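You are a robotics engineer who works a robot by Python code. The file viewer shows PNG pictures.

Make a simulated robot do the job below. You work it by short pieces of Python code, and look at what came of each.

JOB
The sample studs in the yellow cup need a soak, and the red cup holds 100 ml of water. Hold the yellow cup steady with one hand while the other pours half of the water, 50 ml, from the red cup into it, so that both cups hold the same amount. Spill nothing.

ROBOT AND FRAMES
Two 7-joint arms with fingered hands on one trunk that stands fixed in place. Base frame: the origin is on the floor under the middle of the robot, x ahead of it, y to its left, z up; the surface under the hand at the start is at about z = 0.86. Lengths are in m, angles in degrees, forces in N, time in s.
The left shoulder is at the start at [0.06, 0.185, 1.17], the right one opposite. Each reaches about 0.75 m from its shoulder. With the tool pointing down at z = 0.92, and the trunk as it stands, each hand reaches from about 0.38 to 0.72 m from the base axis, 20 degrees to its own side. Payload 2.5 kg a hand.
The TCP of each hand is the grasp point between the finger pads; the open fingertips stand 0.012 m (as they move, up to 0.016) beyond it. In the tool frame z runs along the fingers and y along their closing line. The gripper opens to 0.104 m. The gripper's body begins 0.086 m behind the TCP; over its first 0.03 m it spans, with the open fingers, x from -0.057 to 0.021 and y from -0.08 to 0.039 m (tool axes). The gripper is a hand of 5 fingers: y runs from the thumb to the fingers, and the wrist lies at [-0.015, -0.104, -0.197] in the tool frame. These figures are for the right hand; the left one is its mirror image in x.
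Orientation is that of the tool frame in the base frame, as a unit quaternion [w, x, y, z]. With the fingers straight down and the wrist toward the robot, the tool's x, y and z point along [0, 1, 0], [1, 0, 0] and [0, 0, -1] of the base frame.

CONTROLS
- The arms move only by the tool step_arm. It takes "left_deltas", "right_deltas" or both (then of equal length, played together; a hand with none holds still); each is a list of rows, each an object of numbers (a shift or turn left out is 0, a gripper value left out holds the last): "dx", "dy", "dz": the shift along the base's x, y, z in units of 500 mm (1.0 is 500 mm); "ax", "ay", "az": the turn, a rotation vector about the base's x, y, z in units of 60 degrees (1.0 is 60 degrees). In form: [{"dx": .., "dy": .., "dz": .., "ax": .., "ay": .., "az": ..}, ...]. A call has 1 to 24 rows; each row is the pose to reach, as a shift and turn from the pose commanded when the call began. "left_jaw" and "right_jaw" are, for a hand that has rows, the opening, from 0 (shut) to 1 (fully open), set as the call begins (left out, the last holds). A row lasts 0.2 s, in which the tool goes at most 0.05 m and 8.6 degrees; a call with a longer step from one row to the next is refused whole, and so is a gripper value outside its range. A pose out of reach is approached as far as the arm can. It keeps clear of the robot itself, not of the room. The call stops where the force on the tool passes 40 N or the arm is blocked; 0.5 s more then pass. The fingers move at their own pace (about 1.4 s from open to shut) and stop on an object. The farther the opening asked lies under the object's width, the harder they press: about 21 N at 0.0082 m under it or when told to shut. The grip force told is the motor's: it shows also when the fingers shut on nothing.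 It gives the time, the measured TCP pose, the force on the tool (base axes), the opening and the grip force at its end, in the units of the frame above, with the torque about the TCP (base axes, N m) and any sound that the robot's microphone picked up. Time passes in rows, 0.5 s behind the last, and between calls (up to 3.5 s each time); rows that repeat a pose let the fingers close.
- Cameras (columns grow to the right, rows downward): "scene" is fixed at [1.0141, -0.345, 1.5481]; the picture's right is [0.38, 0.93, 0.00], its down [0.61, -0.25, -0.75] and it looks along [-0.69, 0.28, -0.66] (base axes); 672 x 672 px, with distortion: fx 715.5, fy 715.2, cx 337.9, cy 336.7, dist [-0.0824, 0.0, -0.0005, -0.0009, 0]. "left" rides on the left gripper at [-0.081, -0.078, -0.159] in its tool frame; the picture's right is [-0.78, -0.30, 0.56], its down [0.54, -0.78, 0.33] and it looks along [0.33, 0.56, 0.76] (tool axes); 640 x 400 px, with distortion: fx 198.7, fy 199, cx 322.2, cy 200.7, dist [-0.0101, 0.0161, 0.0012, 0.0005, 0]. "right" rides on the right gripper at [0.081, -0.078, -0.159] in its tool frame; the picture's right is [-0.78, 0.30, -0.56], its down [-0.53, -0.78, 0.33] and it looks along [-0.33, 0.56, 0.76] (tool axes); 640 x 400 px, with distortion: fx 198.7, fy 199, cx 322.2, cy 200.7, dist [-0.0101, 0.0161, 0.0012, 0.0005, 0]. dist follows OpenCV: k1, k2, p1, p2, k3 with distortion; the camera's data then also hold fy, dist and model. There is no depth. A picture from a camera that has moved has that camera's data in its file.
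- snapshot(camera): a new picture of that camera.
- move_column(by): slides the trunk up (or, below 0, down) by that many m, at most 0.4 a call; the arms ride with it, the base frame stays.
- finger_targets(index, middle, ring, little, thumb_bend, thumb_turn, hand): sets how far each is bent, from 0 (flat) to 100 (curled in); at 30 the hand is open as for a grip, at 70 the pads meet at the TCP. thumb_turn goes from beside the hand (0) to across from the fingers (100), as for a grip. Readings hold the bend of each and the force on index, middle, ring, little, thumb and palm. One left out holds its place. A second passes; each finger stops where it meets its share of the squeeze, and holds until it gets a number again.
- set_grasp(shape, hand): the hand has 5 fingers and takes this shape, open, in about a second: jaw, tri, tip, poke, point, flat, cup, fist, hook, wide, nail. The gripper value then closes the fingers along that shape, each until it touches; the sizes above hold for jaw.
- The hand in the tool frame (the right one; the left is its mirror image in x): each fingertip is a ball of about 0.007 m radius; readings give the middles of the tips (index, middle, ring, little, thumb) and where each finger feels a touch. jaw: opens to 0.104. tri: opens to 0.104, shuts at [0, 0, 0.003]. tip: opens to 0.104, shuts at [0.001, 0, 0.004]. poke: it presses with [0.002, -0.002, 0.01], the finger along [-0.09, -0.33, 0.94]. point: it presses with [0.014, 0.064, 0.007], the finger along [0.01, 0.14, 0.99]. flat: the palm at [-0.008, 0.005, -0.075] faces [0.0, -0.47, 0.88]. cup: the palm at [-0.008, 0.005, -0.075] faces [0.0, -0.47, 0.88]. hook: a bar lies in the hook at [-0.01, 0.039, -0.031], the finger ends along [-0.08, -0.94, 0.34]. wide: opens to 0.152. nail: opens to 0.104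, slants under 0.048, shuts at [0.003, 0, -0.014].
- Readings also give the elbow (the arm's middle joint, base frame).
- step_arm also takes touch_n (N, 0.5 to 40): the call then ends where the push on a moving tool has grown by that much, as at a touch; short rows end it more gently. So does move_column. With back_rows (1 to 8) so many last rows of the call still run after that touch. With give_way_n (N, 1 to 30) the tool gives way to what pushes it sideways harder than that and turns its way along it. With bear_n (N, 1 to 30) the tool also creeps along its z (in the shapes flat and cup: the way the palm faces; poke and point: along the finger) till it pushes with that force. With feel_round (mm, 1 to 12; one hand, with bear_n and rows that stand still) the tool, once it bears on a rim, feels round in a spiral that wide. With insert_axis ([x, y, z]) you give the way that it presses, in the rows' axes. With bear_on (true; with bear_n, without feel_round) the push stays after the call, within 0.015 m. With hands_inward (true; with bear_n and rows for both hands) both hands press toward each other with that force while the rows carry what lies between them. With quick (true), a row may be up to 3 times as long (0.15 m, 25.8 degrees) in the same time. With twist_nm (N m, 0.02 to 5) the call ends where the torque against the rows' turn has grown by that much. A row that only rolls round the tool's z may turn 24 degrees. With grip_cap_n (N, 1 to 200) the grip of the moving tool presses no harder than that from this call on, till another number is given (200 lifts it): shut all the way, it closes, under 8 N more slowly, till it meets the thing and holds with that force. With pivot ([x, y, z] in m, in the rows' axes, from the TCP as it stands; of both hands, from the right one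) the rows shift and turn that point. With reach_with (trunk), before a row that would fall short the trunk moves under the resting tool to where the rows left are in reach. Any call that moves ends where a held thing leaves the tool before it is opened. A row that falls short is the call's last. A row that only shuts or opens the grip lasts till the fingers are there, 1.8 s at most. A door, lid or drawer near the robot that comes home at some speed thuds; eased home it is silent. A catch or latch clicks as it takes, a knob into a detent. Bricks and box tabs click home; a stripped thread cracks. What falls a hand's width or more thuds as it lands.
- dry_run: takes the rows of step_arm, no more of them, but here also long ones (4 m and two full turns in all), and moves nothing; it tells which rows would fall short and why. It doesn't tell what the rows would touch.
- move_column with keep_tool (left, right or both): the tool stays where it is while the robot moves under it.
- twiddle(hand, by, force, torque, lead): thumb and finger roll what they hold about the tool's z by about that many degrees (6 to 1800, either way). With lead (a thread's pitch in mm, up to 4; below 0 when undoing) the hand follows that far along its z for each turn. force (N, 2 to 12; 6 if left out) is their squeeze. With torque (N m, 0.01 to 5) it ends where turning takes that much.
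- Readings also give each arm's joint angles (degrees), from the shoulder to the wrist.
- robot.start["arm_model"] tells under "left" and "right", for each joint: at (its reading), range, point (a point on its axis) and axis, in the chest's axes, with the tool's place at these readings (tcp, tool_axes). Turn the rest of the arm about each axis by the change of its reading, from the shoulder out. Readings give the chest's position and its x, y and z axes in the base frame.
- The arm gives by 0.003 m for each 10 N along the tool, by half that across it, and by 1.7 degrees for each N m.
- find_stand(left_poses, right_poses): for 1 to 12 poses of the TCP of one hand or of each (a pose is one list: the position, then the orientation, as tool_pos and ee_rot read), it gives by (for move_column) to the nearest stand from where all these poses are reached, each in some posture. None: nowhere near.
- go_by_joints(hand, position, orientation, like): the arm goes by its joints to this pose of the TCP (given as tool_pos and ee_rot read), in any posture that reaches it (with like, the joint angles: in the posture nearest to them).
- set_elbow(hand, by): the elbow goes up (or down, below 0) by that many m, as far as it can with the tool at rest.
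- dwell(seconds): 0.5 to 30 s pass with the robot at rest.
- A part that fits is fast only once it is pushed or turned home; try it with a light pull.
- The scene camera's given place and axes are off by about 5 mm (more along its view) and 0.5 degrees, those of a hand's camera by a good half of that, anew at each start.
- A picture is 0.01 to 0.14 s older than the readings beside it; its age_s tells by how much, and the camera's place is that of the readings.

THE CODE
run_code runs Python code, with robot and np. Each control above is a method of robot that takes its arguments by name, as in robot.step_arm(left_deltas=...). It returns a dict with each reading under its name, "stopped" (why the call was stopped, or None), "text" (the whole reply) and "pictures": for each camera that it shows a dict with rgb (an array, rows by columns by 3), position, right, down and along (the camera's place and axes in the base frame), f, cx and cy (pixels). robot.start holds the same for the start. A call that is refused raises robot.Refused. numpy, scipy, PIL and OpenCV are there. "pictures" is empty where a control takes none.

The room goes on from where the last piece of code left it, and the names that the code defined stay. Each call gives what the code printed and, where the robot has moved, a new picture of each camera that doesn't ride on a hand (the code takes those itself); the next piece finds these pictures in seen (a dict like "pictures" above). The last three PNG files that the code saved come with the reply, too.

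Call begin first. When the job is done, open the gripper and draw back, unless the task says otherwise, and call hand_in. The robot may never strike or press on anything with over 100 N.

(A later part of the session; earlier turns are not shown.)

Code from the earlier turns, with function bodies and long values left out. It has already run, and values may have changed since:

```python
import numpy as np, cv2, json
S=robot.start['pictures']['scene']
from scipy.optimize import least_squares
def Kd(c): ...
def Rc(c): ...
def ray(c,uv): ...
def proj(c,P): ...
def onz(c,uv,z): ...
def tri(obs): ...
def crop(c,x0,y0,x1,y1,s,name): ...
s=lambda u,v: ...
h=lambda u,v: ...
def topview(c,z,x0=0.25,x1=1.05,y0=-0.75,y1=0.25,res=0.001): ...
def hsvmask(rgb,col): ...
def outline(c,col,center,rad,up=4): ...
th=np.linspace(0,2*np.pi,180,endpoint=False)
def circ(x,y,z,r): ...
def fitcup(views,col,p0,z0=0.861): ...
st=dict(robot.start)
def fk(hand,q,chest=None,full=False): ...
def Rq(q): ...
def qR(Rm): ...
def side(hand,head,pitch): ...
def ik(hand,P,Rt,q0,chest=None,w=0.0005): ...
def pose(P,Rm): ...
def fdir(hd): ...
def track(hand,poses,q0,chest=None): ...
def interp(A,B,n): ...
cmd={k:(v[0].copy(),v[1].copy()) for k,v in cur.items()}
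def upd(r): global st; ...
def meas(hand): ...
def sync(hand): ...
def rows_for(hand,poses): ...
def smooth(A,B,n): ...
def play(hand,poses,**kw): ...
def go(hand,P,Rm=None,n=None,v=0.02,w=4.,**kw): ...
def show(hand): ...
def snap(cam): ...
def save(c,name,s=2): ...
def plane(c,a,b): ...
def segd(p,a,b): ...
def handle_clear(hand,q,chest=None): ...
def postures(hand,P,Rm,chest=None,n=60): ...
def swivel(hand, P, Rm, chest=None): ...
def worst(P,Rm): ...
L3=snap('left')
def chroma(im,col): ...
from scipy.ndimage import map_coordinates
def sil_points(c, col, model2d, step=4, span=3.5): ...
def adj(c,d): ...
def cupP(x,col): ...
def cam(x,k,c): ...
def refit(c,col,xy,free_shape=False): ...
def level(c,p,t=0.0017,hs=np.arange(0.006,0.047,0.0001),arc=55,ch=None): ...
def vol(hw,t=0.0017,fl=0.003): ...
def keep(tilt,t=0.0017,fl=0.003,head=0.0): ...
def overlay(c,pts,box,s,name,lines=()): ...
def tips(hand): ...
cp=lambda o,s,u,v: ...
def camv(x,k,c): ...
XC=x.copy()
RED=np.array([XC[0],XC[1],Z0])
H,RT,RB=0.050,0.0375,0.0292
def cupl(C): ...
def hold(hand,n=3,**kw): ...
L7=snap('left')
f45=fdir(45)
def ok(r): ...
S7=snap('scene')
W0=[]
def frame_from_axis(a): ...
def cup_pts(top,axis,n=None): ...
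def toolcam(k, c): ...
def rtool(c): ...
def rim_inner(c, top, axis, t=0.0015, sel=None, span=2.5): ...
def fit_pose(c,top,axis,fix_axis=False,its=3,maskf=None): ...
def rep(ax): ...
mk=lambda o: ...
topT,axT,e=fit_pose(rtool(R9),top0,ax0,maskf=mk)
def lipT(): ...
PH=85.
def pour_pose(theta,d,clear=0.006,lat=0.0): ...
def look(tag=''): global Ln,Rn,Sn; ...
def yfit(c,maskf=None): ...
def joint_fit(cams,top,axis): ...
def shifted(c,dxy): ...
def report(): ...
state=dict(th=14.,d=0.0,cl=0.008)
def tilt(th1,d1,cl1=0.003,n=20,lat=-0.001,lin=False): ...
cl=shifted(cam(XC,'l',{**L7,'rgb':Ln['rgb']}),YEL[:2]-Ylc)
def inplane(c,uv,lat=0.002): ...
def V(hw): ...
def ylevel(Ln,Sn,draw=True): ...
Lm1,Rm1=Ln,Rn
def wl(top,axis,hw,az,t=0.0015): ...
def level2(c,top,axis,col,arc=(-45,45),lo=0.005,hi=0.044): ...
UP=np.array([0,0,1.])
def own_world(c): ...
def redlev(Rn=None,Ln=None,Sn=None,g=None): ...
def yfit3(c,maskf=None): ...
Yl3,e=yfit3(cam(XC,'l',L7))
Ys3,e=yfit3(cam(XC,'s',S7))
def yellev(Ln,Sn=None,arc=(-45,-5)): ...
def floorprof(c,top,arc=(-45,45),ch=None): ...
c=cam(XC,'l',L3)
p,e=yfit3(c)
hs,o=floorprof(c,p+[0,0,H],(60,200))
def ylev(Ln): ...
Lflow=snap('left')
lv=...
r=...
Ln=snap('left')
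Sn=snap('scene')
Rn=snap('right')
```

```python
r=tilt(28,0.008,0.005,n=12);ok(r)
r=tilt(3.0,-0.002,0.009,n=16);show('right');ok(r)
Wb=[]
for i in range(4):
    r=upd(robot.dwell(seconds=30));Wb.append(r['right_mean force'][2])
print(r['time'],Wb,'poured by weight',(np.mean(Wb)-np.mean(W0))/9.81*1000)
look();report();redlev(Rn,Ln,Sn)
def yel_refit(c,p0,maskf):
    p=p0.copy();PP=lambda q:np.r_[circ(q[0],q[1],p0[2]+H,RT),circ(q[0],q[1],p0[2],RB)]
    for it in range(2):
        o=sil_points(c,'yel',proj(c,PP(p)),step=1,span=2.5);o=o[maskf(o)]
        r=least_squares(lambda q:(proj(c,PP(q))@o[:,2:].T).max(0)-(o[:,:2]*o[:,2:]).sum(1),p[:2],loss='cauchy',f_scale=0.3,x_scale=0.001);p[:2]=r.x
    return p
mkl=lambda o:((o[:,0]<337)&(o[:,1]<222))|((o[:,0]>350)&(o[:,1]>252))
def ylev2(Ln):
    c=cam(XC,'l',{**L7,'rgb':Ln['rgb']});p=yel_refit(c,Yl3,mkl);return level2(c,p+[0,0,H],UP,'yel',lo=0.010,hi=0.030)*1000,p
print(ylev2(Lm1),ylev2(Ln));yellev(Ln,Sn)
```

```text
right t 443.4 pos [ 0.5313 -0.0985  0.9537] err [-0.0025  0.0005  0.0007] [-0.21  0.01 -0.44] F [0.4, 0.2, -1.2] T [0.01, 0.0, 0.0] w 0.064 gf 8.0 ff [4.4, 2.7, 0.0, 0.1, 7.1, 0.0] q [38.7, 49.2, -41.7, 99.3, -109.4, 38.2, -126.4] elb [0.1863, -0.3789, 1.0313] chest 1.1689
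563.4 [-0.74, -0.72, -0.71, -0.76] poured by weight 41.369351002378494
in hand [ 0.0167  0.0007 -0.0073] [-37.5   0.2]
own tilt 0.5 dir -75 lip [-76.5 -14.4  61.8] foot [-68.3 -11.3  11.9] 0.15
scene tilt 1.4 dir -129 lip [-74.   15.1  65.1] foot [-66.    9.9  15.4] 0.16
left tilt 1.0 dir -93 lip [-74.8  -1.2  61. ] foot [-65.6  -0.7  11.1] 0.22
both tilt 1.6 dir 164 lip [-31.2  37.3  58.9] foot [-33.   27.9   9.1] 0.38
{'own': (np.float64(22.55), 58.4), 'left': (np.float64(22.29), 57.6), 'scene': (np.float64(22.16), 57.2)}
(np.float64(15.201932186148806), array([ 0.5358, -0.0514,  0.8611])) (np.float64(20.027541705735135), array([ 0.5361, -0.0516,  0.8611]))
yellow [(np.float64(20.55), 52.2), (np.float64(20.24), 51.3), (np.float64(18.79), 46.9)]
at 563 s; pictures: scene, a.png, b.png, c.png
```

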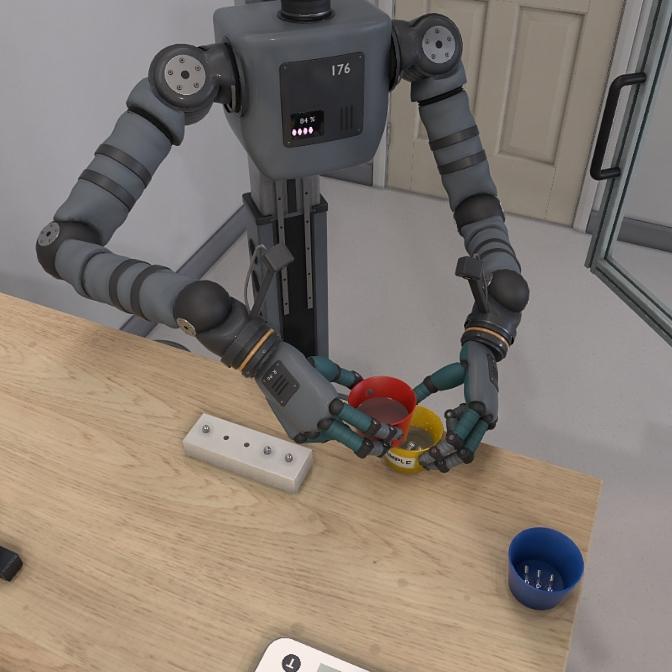

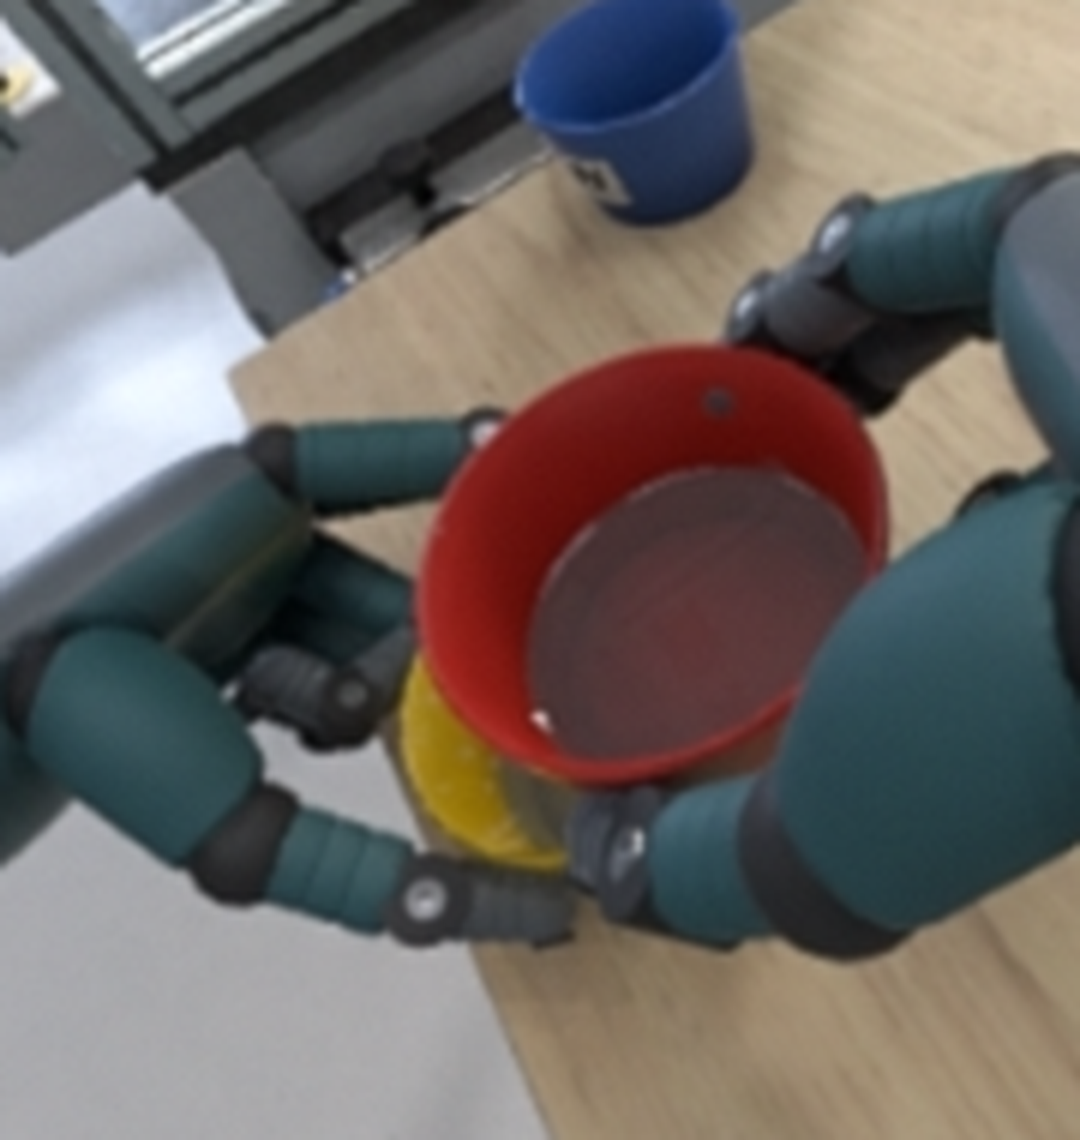

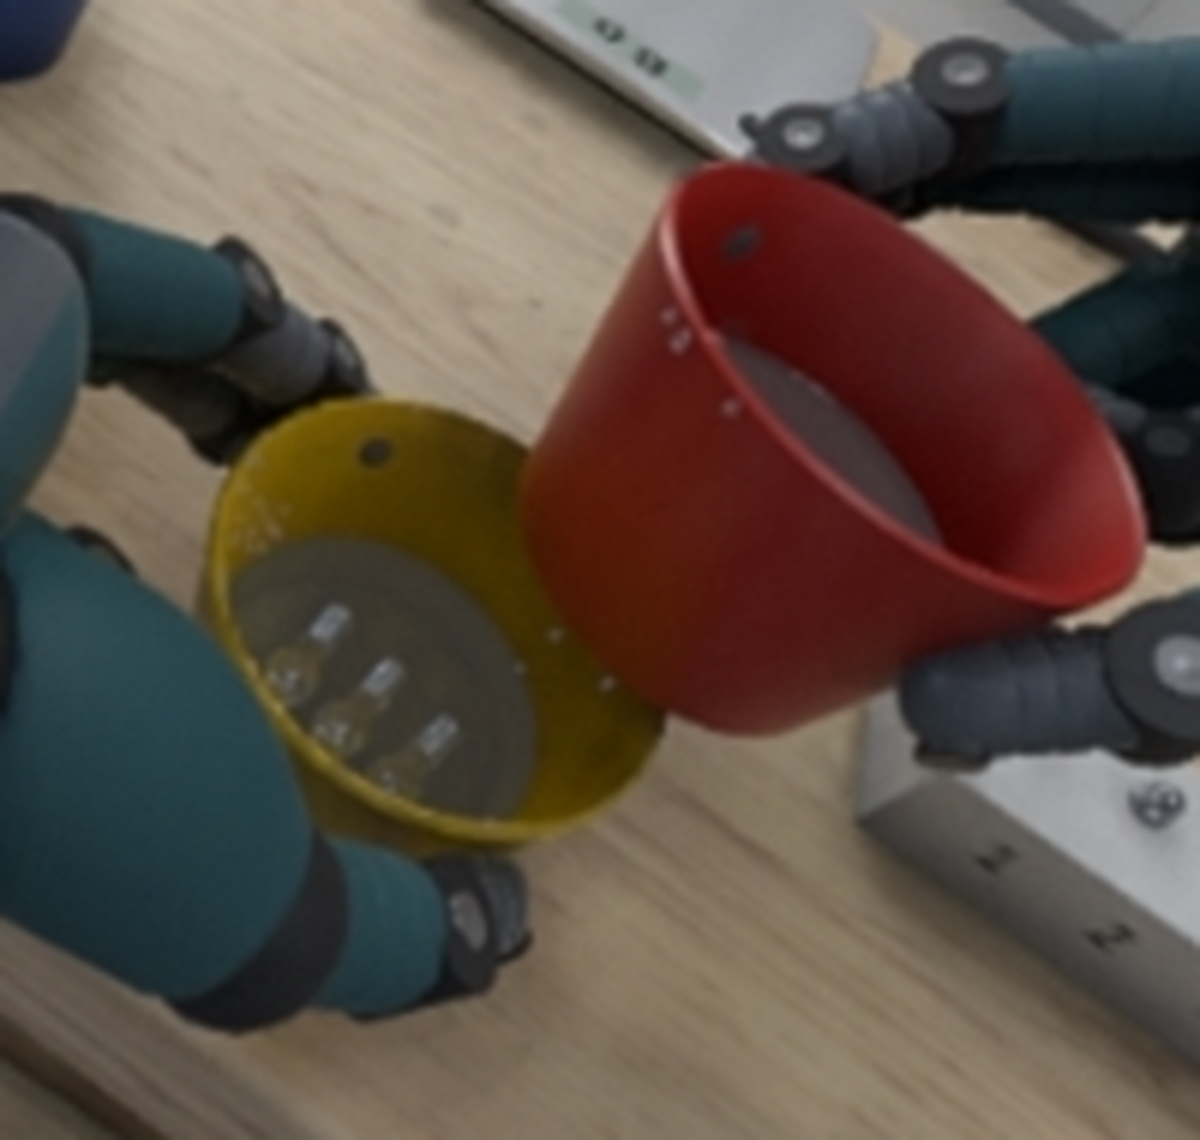

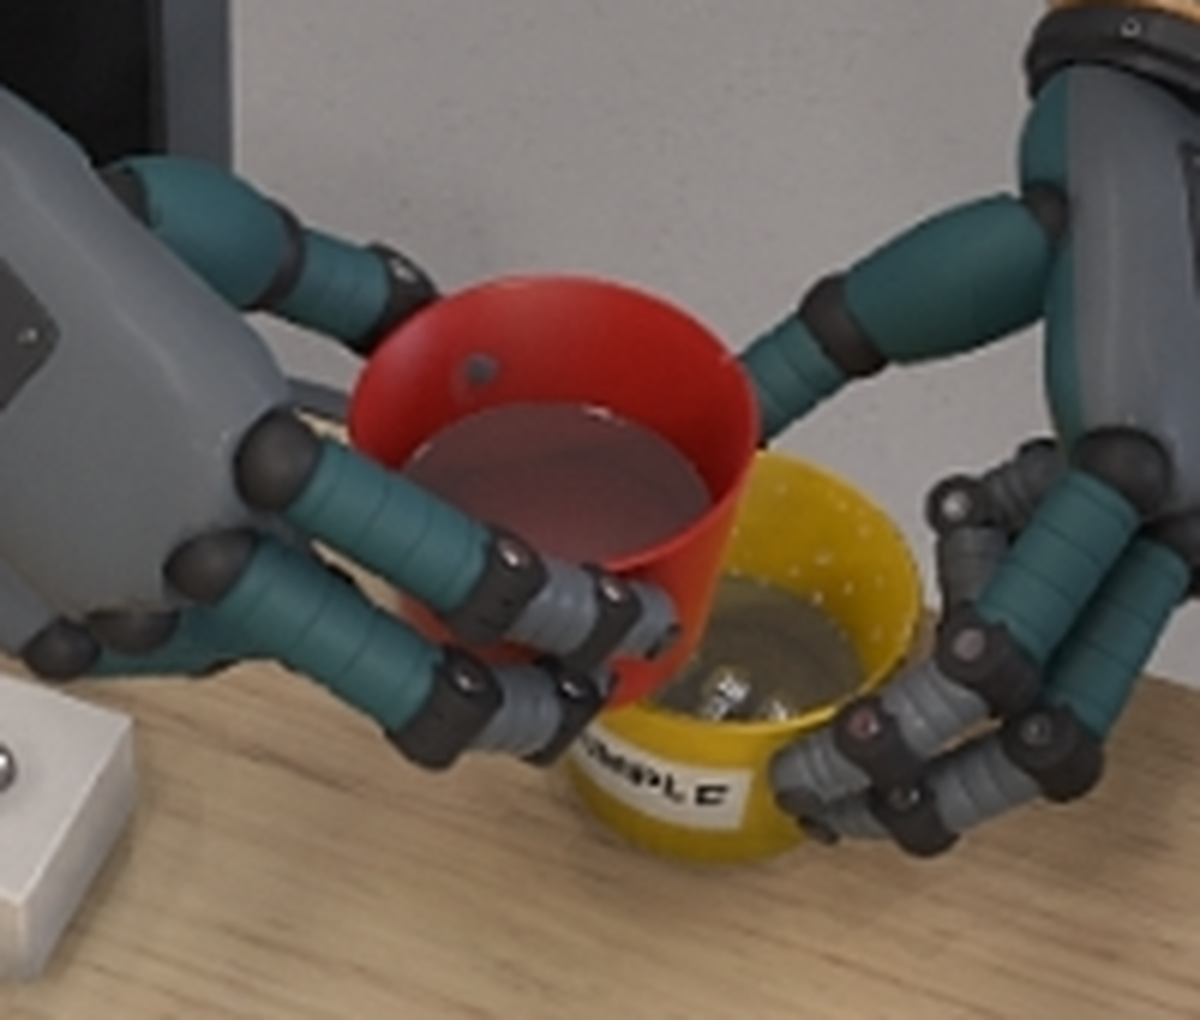

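```python
r=tilt(42,0.009,0.005,n=24);ok(r);show('right')
look();report();print('level',ylev2(Ln))
TARGET=22.2
if ok(r):
    r=tilt(47.5,0.0105,0.004,n=16,lin=True)
    lv=0
    for k in range(6):
        for i in range(3):
            r=upd(robot.dwell(seconds=1.5));Ln=snap('left');lv=ylev2(Ln)[0];print(st['time'],state['th'],round(lv,2))
            if k==0 and i==0: crop(Ln,260,130,460,320,6,'a.png')
            if lv>=TARGET: break
        if lv>=TARGET or state['th']>=51.4: break
        step=float(np.clip((TARGET-lv)*1.0,0.5,1.2))
        r=tilt(state['th']+step,0.0108,0.004,n=4)
        if not ok(r): break
    Sn=snap('scene');Rn=snap('right');Le,Re,Se=Ln,Rn,Sn
    r=tilt(34,0.008,0.005,n=10);ok(r)
    Ln,Rn,Sn=Le,Re,Se;crop(Le,260,130,460,320,6,'b.png');crop(Re,200,140,380,330,6,'c.png')
    show('right');show('left')
```

```text
right t 568.2 pos [ 0.5314 -0.0858  0.9609] err [-0.0034  0.002  -0.0004] [ 0.02 -0.26 -0.1 ] F [0.0, 0.6, -0.9] T [-0.04, -0.02, 0.01] w 0.0653 gf 7.9 ff [4.5, 2.5, 0.0, 0.1, 7.0, 0.1] q [62.7, 36.4, -57.2, 102.6, -135.6, 79.4, -115.5] elb [0.2683, -0.3323, 1.0737] chest 1.1689
in hand [ 0.0167  0.0009 -0.0066] [-38.2   0.5]
own tilt 37.5 dir 84 lip [11.2 -1.  39.3] foot [-25.9  -0.5   4.7] 0.14
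scene tilt 35.9 dir 84 lip [10.3 -3.5 43.8] foot [-25.8  -2.9   8.1] 0.13
left tilt 36.1 dir 85 lip [13.6  1.9 41.4] foot [-22.5   2.1   5.9] 0.09
both tilt 34.7 dir 86 lip [11.5 -0.1 41.7] foot [-23.8  -0.4   5.3] 0.22
level (np.float64(20.003127438913722), array([ 0.5361, -0.0516,  0.8611]))
573.7 47.5 20.19
575.2 47.5 20.47
576.8 47.5 20.51
579.7 48.7 21.41
581.7 48.7 21.75
583.7 48.7 21.97
586.5 49.2 21.91
588.0 49.2 22.46
right t 591.5 pos [ 0.5314 -0.0893  0.9618] err [-0.0031  0.0013  0.0014] [-0.33  0.04 -0.2 ] F [0.9, 0.4, -0.8] T [0.0, 0.01, -0.01] w 0.0616 gf 8.0 ff [4.4, 2.2, 0.1, 0.0, 6.8, 0.0] q [58.8, 40.5, -54.2, 103.5, -132.0, 71.5, -115.2] elb [0.252, -0.3482, 1.0666] chest 1.1689
left t 591.5 pos [ 0.5339 -0.0484  0.8951] err [-0.0021  0.0015  0.0018] [0.49 0.1  0.5 ] F [0.2, -0.7, 0.5] T [0.01, 0.02, 0.02] w 0.0623 gf 6.1 ff [3.1, 2.6, 0.1, 0.0, 5.5, 0.0] q [26.5, 12.0, -26.9, 85.5, -127.6, 43.6, -141.7] elb [0.1956, 0.2369, 0.9386] chest 1.1689
at 592 s; pictures: scene, a.png, b.png, c.png
```

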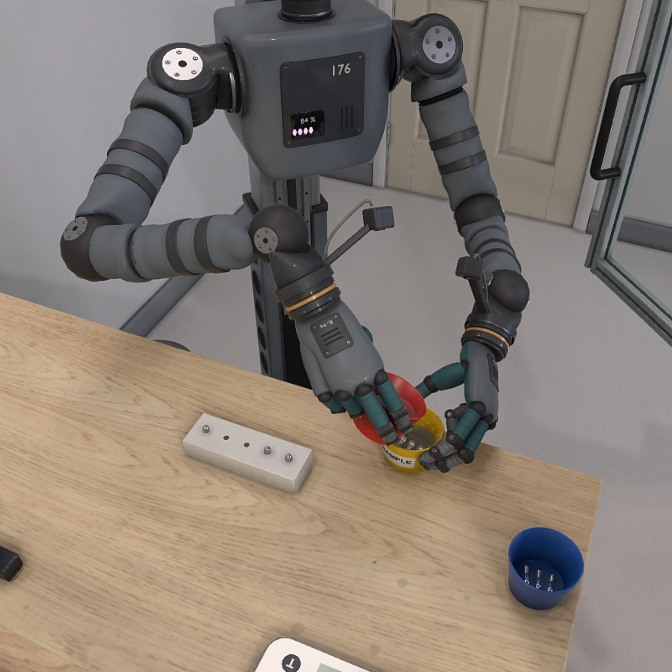

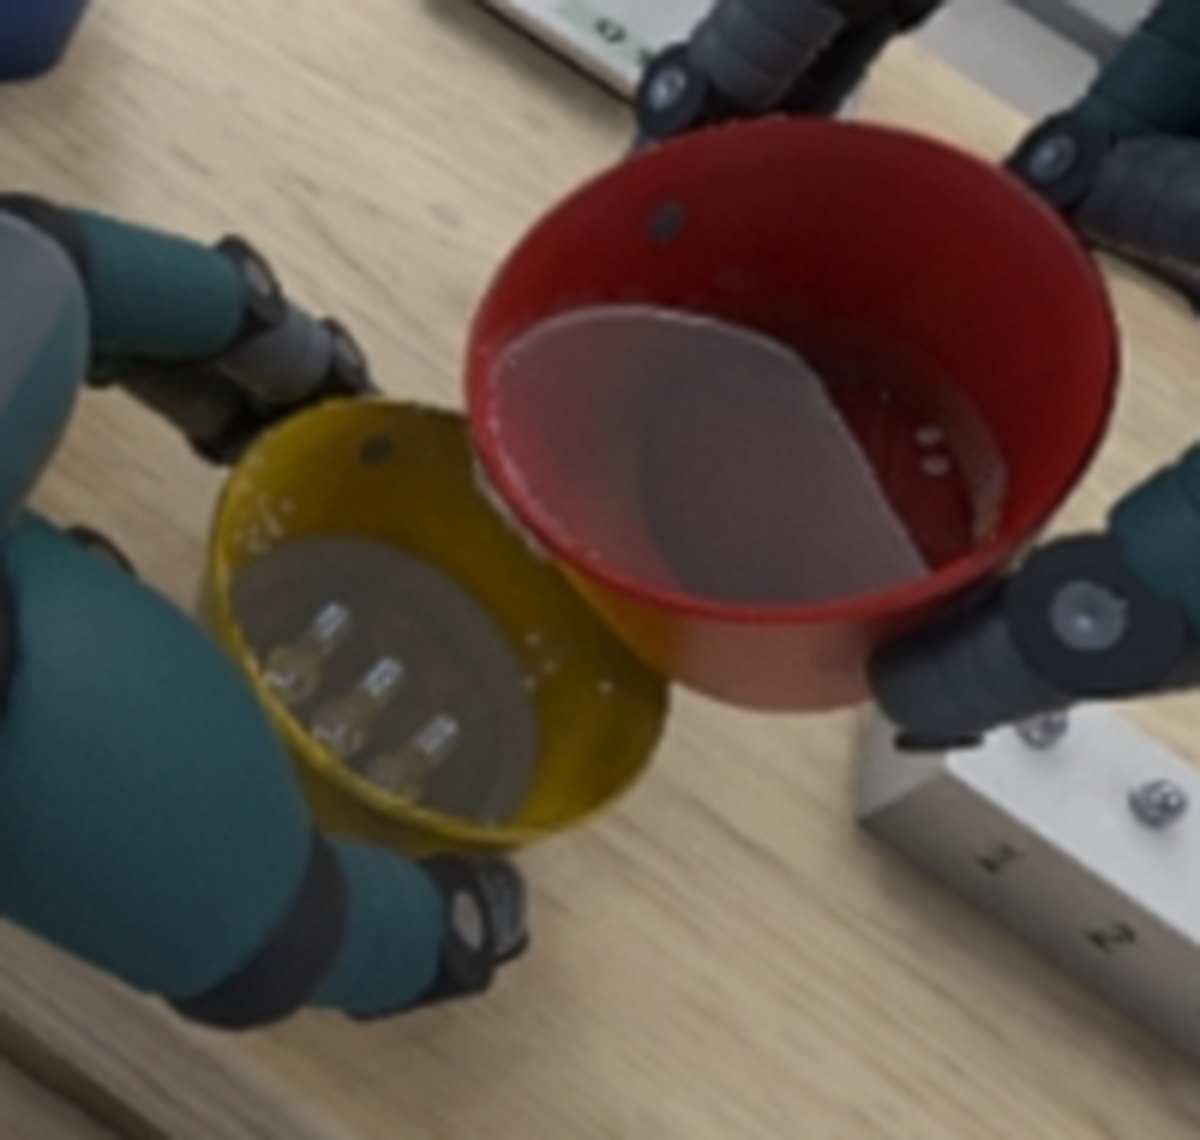

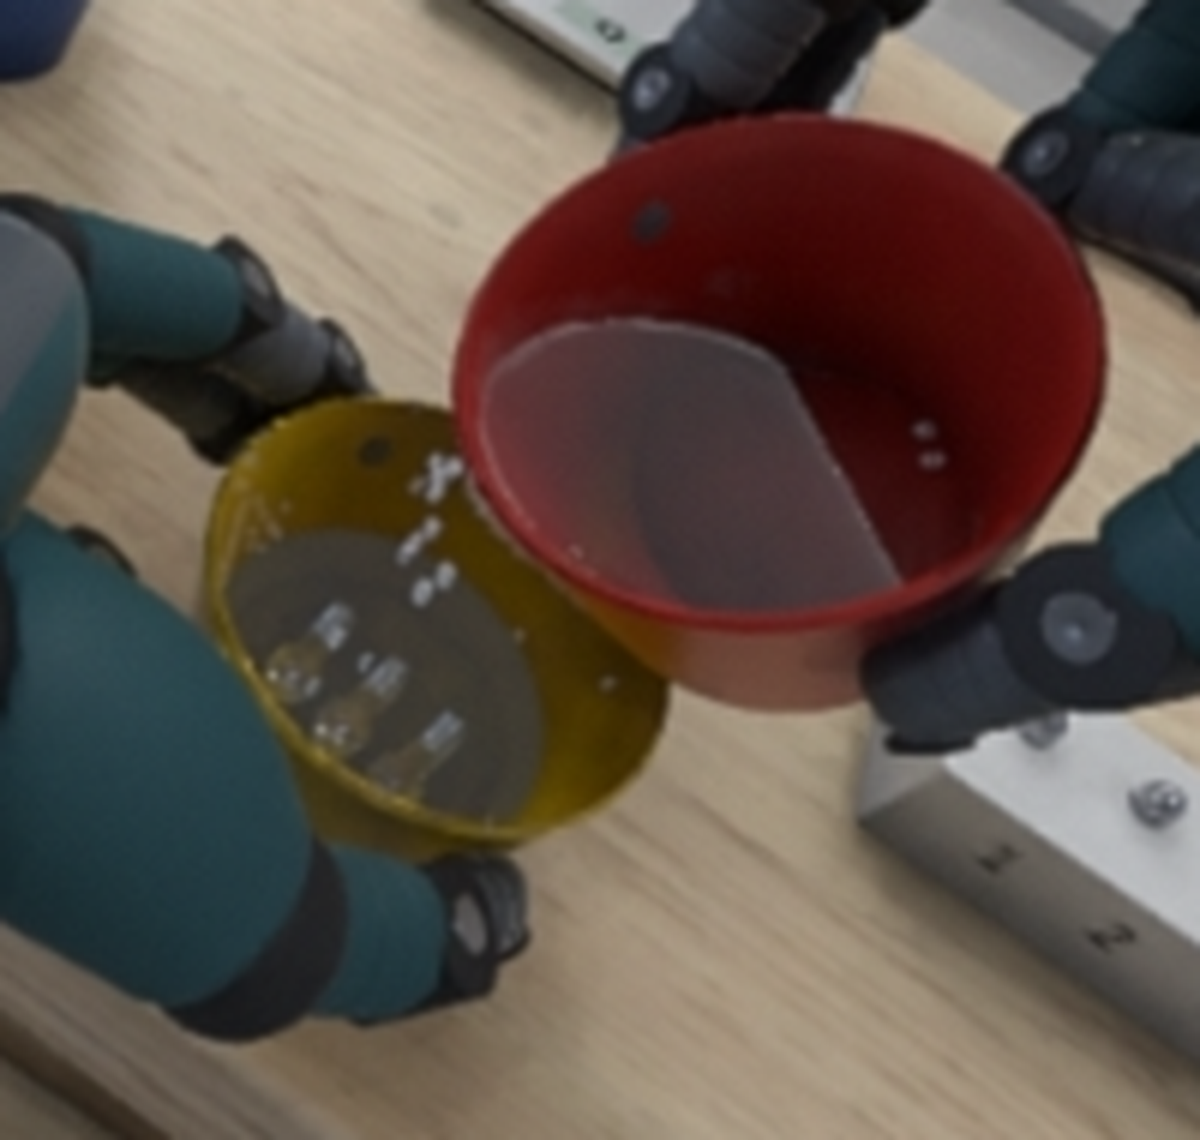

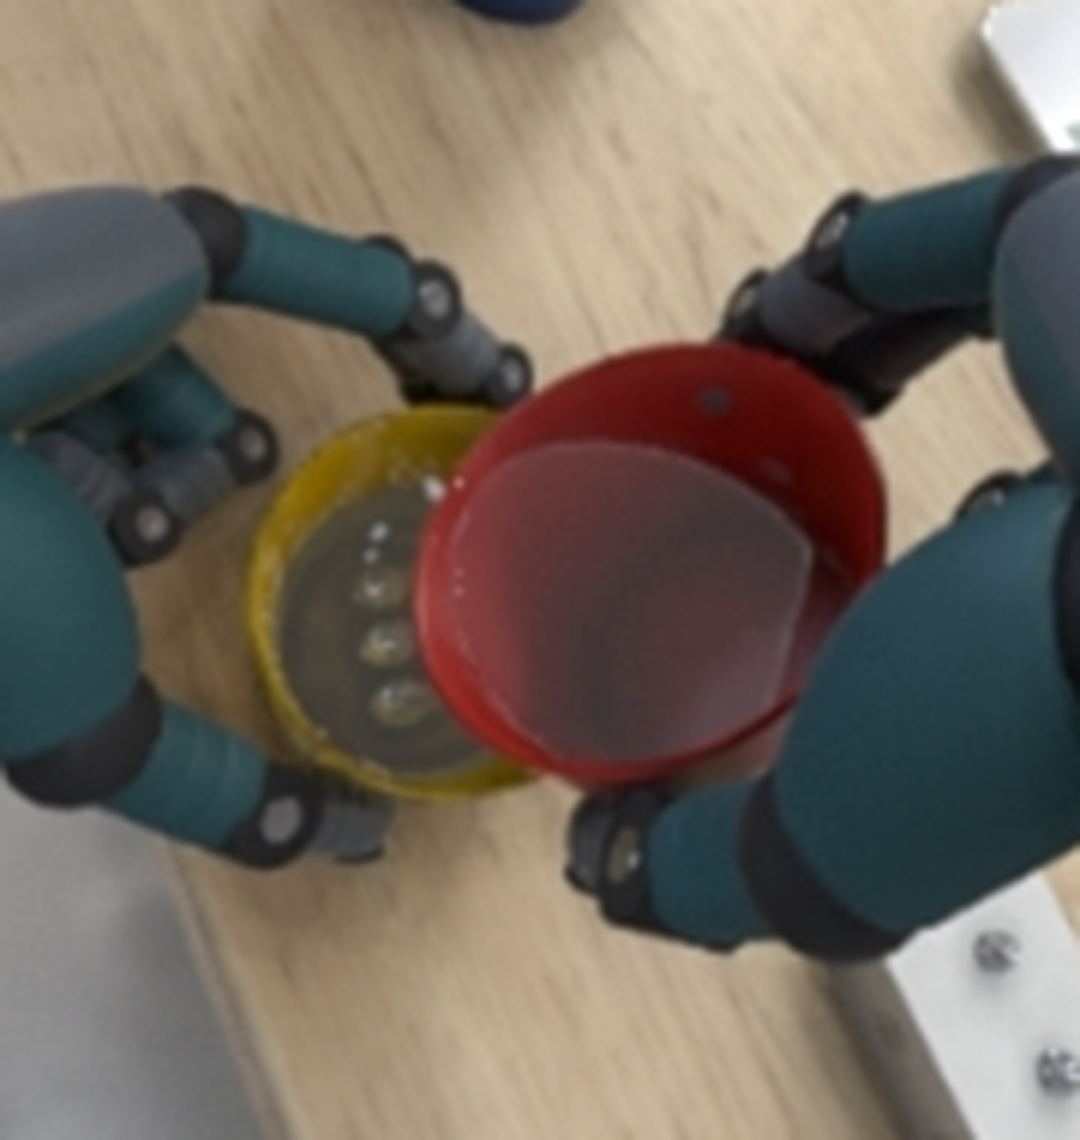

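```python
r=tilt(4.5,-0.002,0.009,n=18);show('right');ok(r)
Wc=[]
for i in range(5):
    r=upd(robot.dwell(seconds=30));Wc.append(r['right_mean force'][2])
print(r['time'],Wc,'poured by weight',(np.mean(Wc)-np.mean(W0))/9.81*1000)
look();report();redlev(Rn,Ln,Sn);print(ylev2(Ln));yellev(Ln,Sn)
```

```text
right t 595.7 pos [ 0.5314 -0.0986  0.9535] err [-0.0024  0.0007 -0.0003] [-0.28 -0.16 -0.04] F [-0.1, 0.7, 0.0] T [0.0, 0.01, -0.04] w 0.0615 gf 7.6 ff [4.4, 2.3, 0.0, 0.0, 6.7, 0.0] q [39.2, 49.1, -41.8, 99.6, -110.5, 39.5, -126.2] elb [0.1896, -0.3778, 1.0357] chest 1.1706
745.7 [-0.71, -0.69, -0.64, -0.67, -0.63] poured by weight 47.94427454977911
in hand [ 0.0164  0.0007 -0.0072] [-41.   -0.2]
own tilt 2.5 dir -102 lip [-78.3   3.7  59.8] foot [-67.9   2.4  10.2] 0.13
scene tilt 2.8 dir -117 lip [-76.6  10.9  64.3] foot [-66.7   6.8  14.8] 0.13
left tilt 2.7 dir -99 lip [-74.6   5.   60.8] foot [-64.1   4.1  11.3] 0.14
both tilt 1.6 dir -152 lip [-58.7  32.7  59.7] foot [-53.4  24.6   9.9] 0.33
{'own': (np.float64(20.67), 52.6), 'left': (np.float64(20.29), 51.5), 'scene': (np.float64(20.2), 51.2)}
(np.float64(22.137550785388427), array([ 0.5362, -0.0519,  0.8611]))
yellow [(np.float64(23.05), 59.9), (np.float64(22.77), 59.1), (np.float64(20.62), 52.5)]
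at 746 s; pictures: scene, a.png, b.png, c.png
```

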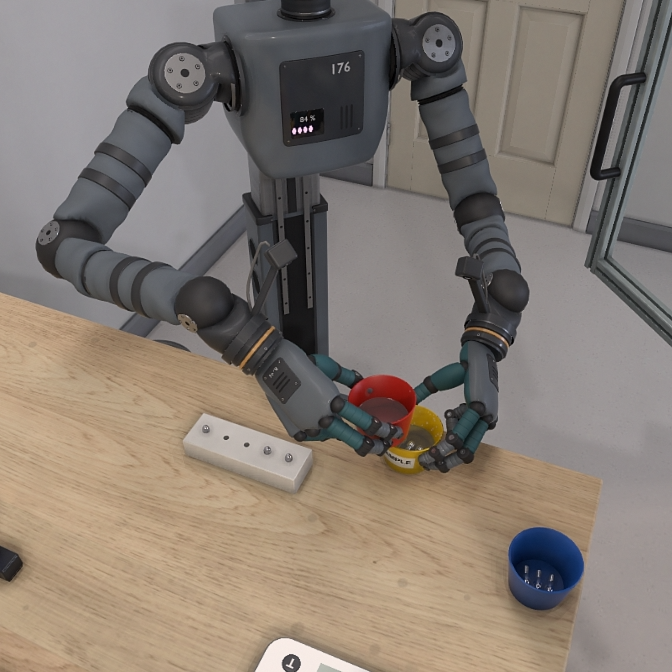

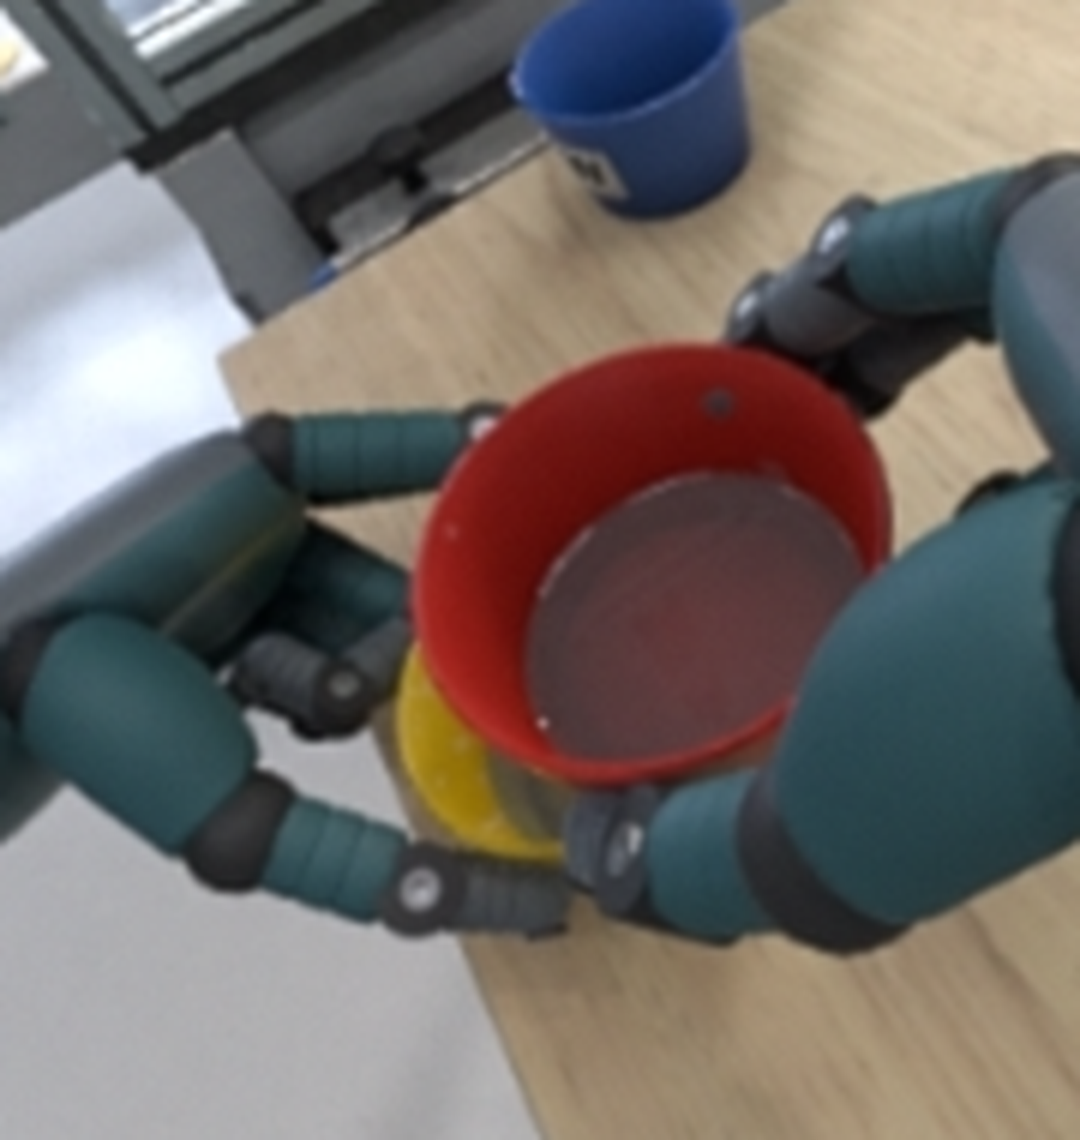

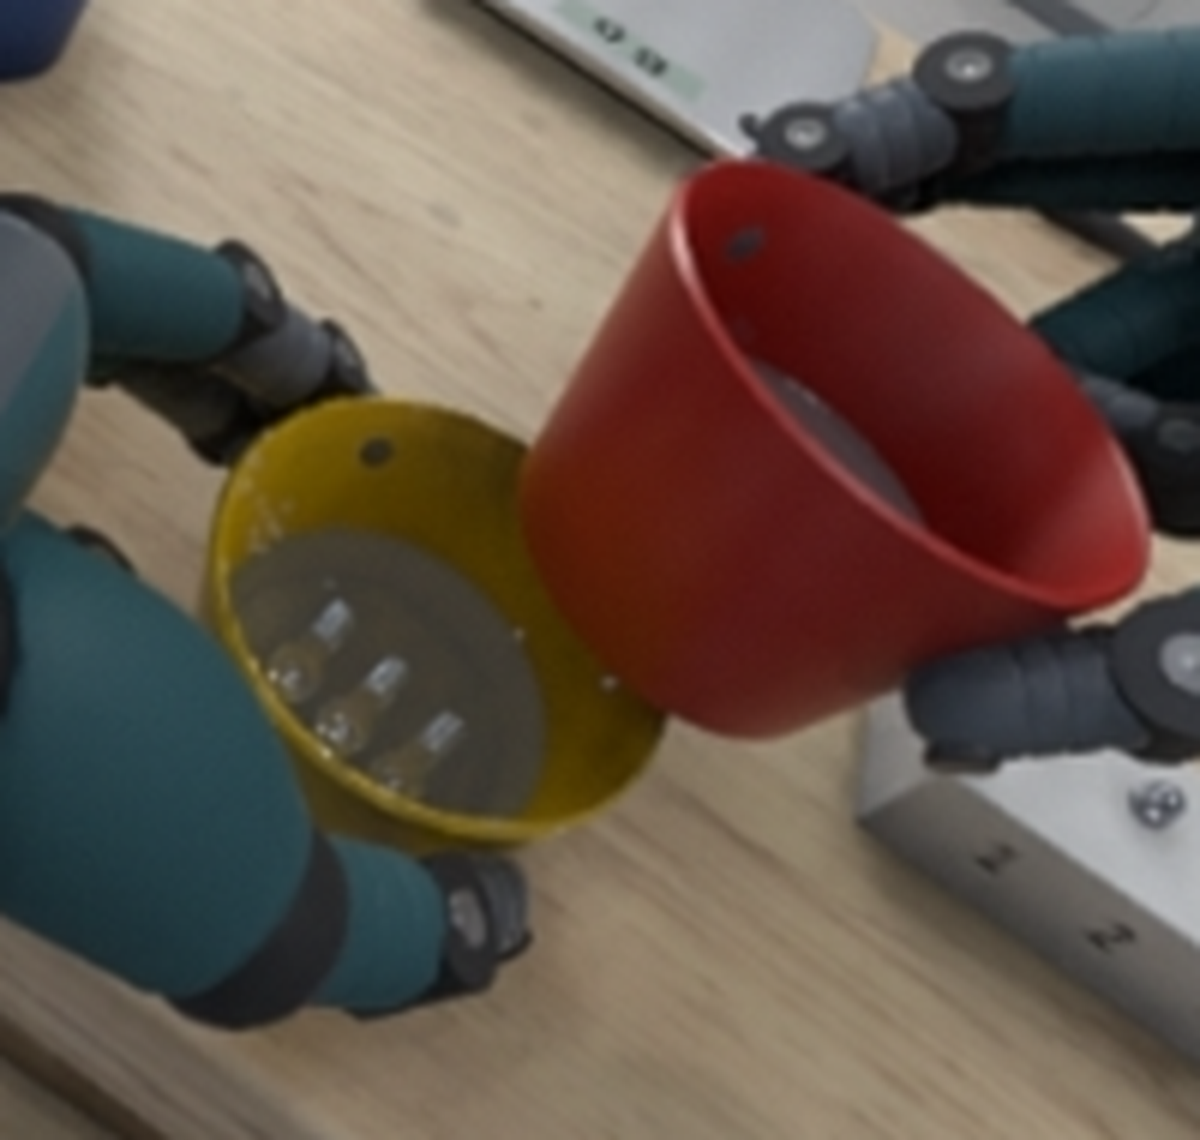

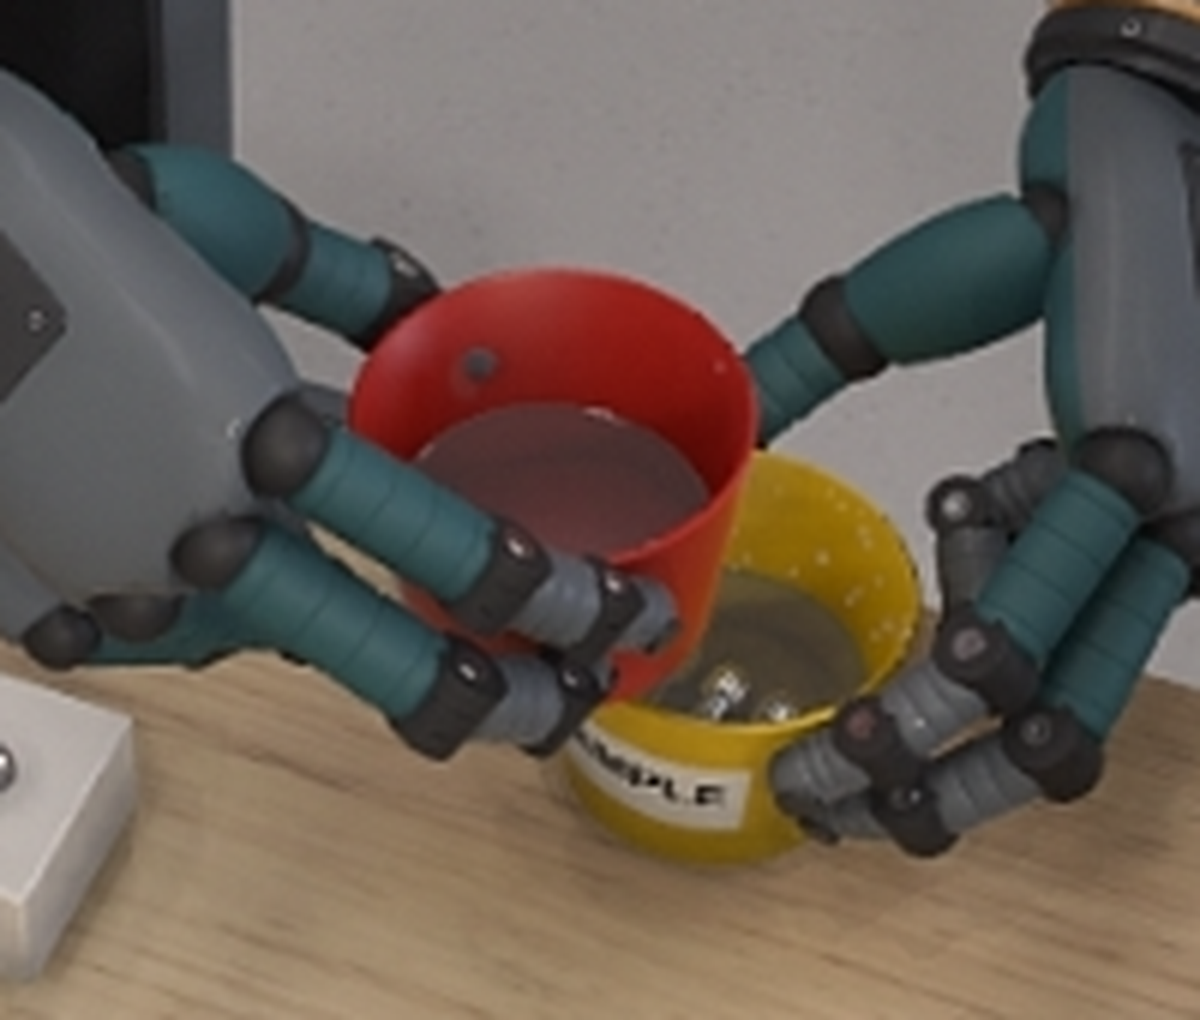

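```python
topT,axT,e=fit_pose(rtool(Rn),topT,axT,maskf=mk);pit=-rep(axT)[0];print(pit,topT)
def place_pose(zb,pit):
    Rm=side('right',45,pit);return RED+[0,0,H+zb]-Rm@topT+np.array([0.003,-0.0013,0]),Rm
r=go('right',cmd['right'][0]-0.04*fdir(PH)+[0,0,0.008],side('right',PH,pit),n=10);ok(r)
r=go('right',*place_pose(0.065,pit),n=24);show('right');ok(r)
if ok(r): r=go('right',*place_pose(0.012,pit),n=14);show('right');show('left')
Rn,Ln,Sn=snap('right'),snap('left'),snap('scene')
t_,a_,e=fit_pose(rtool(Rn),topT,axT,maskf=mk);print(t_,np.round(rep(a_),1),e)
t_,a_,e=joint_fit([cam(XC,'s',Sn)],RED+[0,0,H+0.012],UP);print(t_,np.degrees([a_@f45,a_@fdir(135)]).round(1),e)
crop(Sn,130,380,480,640,4,'a.png');crop(Ln,240,130,520,340,4,'b.png')
```

```text
40.95825103398384 [ 0.0164  0.0007 -0.0072]
right t 753.4 pos [ 0.6111 -0.2947  0.9572] err [-0.0029 -0.0011 -0.    ] [0.01 0.19 0.14] F [0.2, -0.7, -0.8] T [0.02, -0.01, 0.03] w 0.0637 gf 7.3 ff [4.2, 2.3, 0.0, 0.0, 6.6, 0.0] q [37.0, 53.3, -32.0, 89.8, -141.4, 44.7, -91.5] elb [0.1751, -0.3943, 1.0446] chest 1.1706
right t 756.4 pos [ 0.6113 -0.2933  0.9047] err [-0.0027  0.0003  0.0005] [0.01 0.19 0.14] F [0.5, 0.1, -1.3] T [0.0, 0.0, -0.02] w 0.0628 gf 7.9 ff [4.8, 2.6, 0.0, 0.0, 7.2, 0.1] q [32.3, 50.1, -33.2, 84.5, -146.0, 37.0, -90.8] elb [0.171, -0.3849, 1.0247] chest 1.1706
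left t 756.4 pos [ 0.5339 -0.0487  0.8951] err [-0.0021  0.0012  0.0018] [0.49 0.1  0.5 ] F [0.9, 0.4, 0.9] T [0.05, -0.01, -0.04] w 0.0649 gf 6.1 ff [3.3, 2.0, 0.0, 0.0, 5.3, 0.0] q [26.4, 12.0, -27.0, 85.2, -127.2, 43.3, -142.2] elb [0.1946, 0.2301, 0.9379] chest 1.1706
[ 0.016   0.0009 -0.0079] [-42.   -0.5] 0.16631141151009388
[ 0.6165 -0.288   0.924 ] [-2.   0.6] 0.0855710033268906
at 756 s; pictures: scene, a.png, b.png
```

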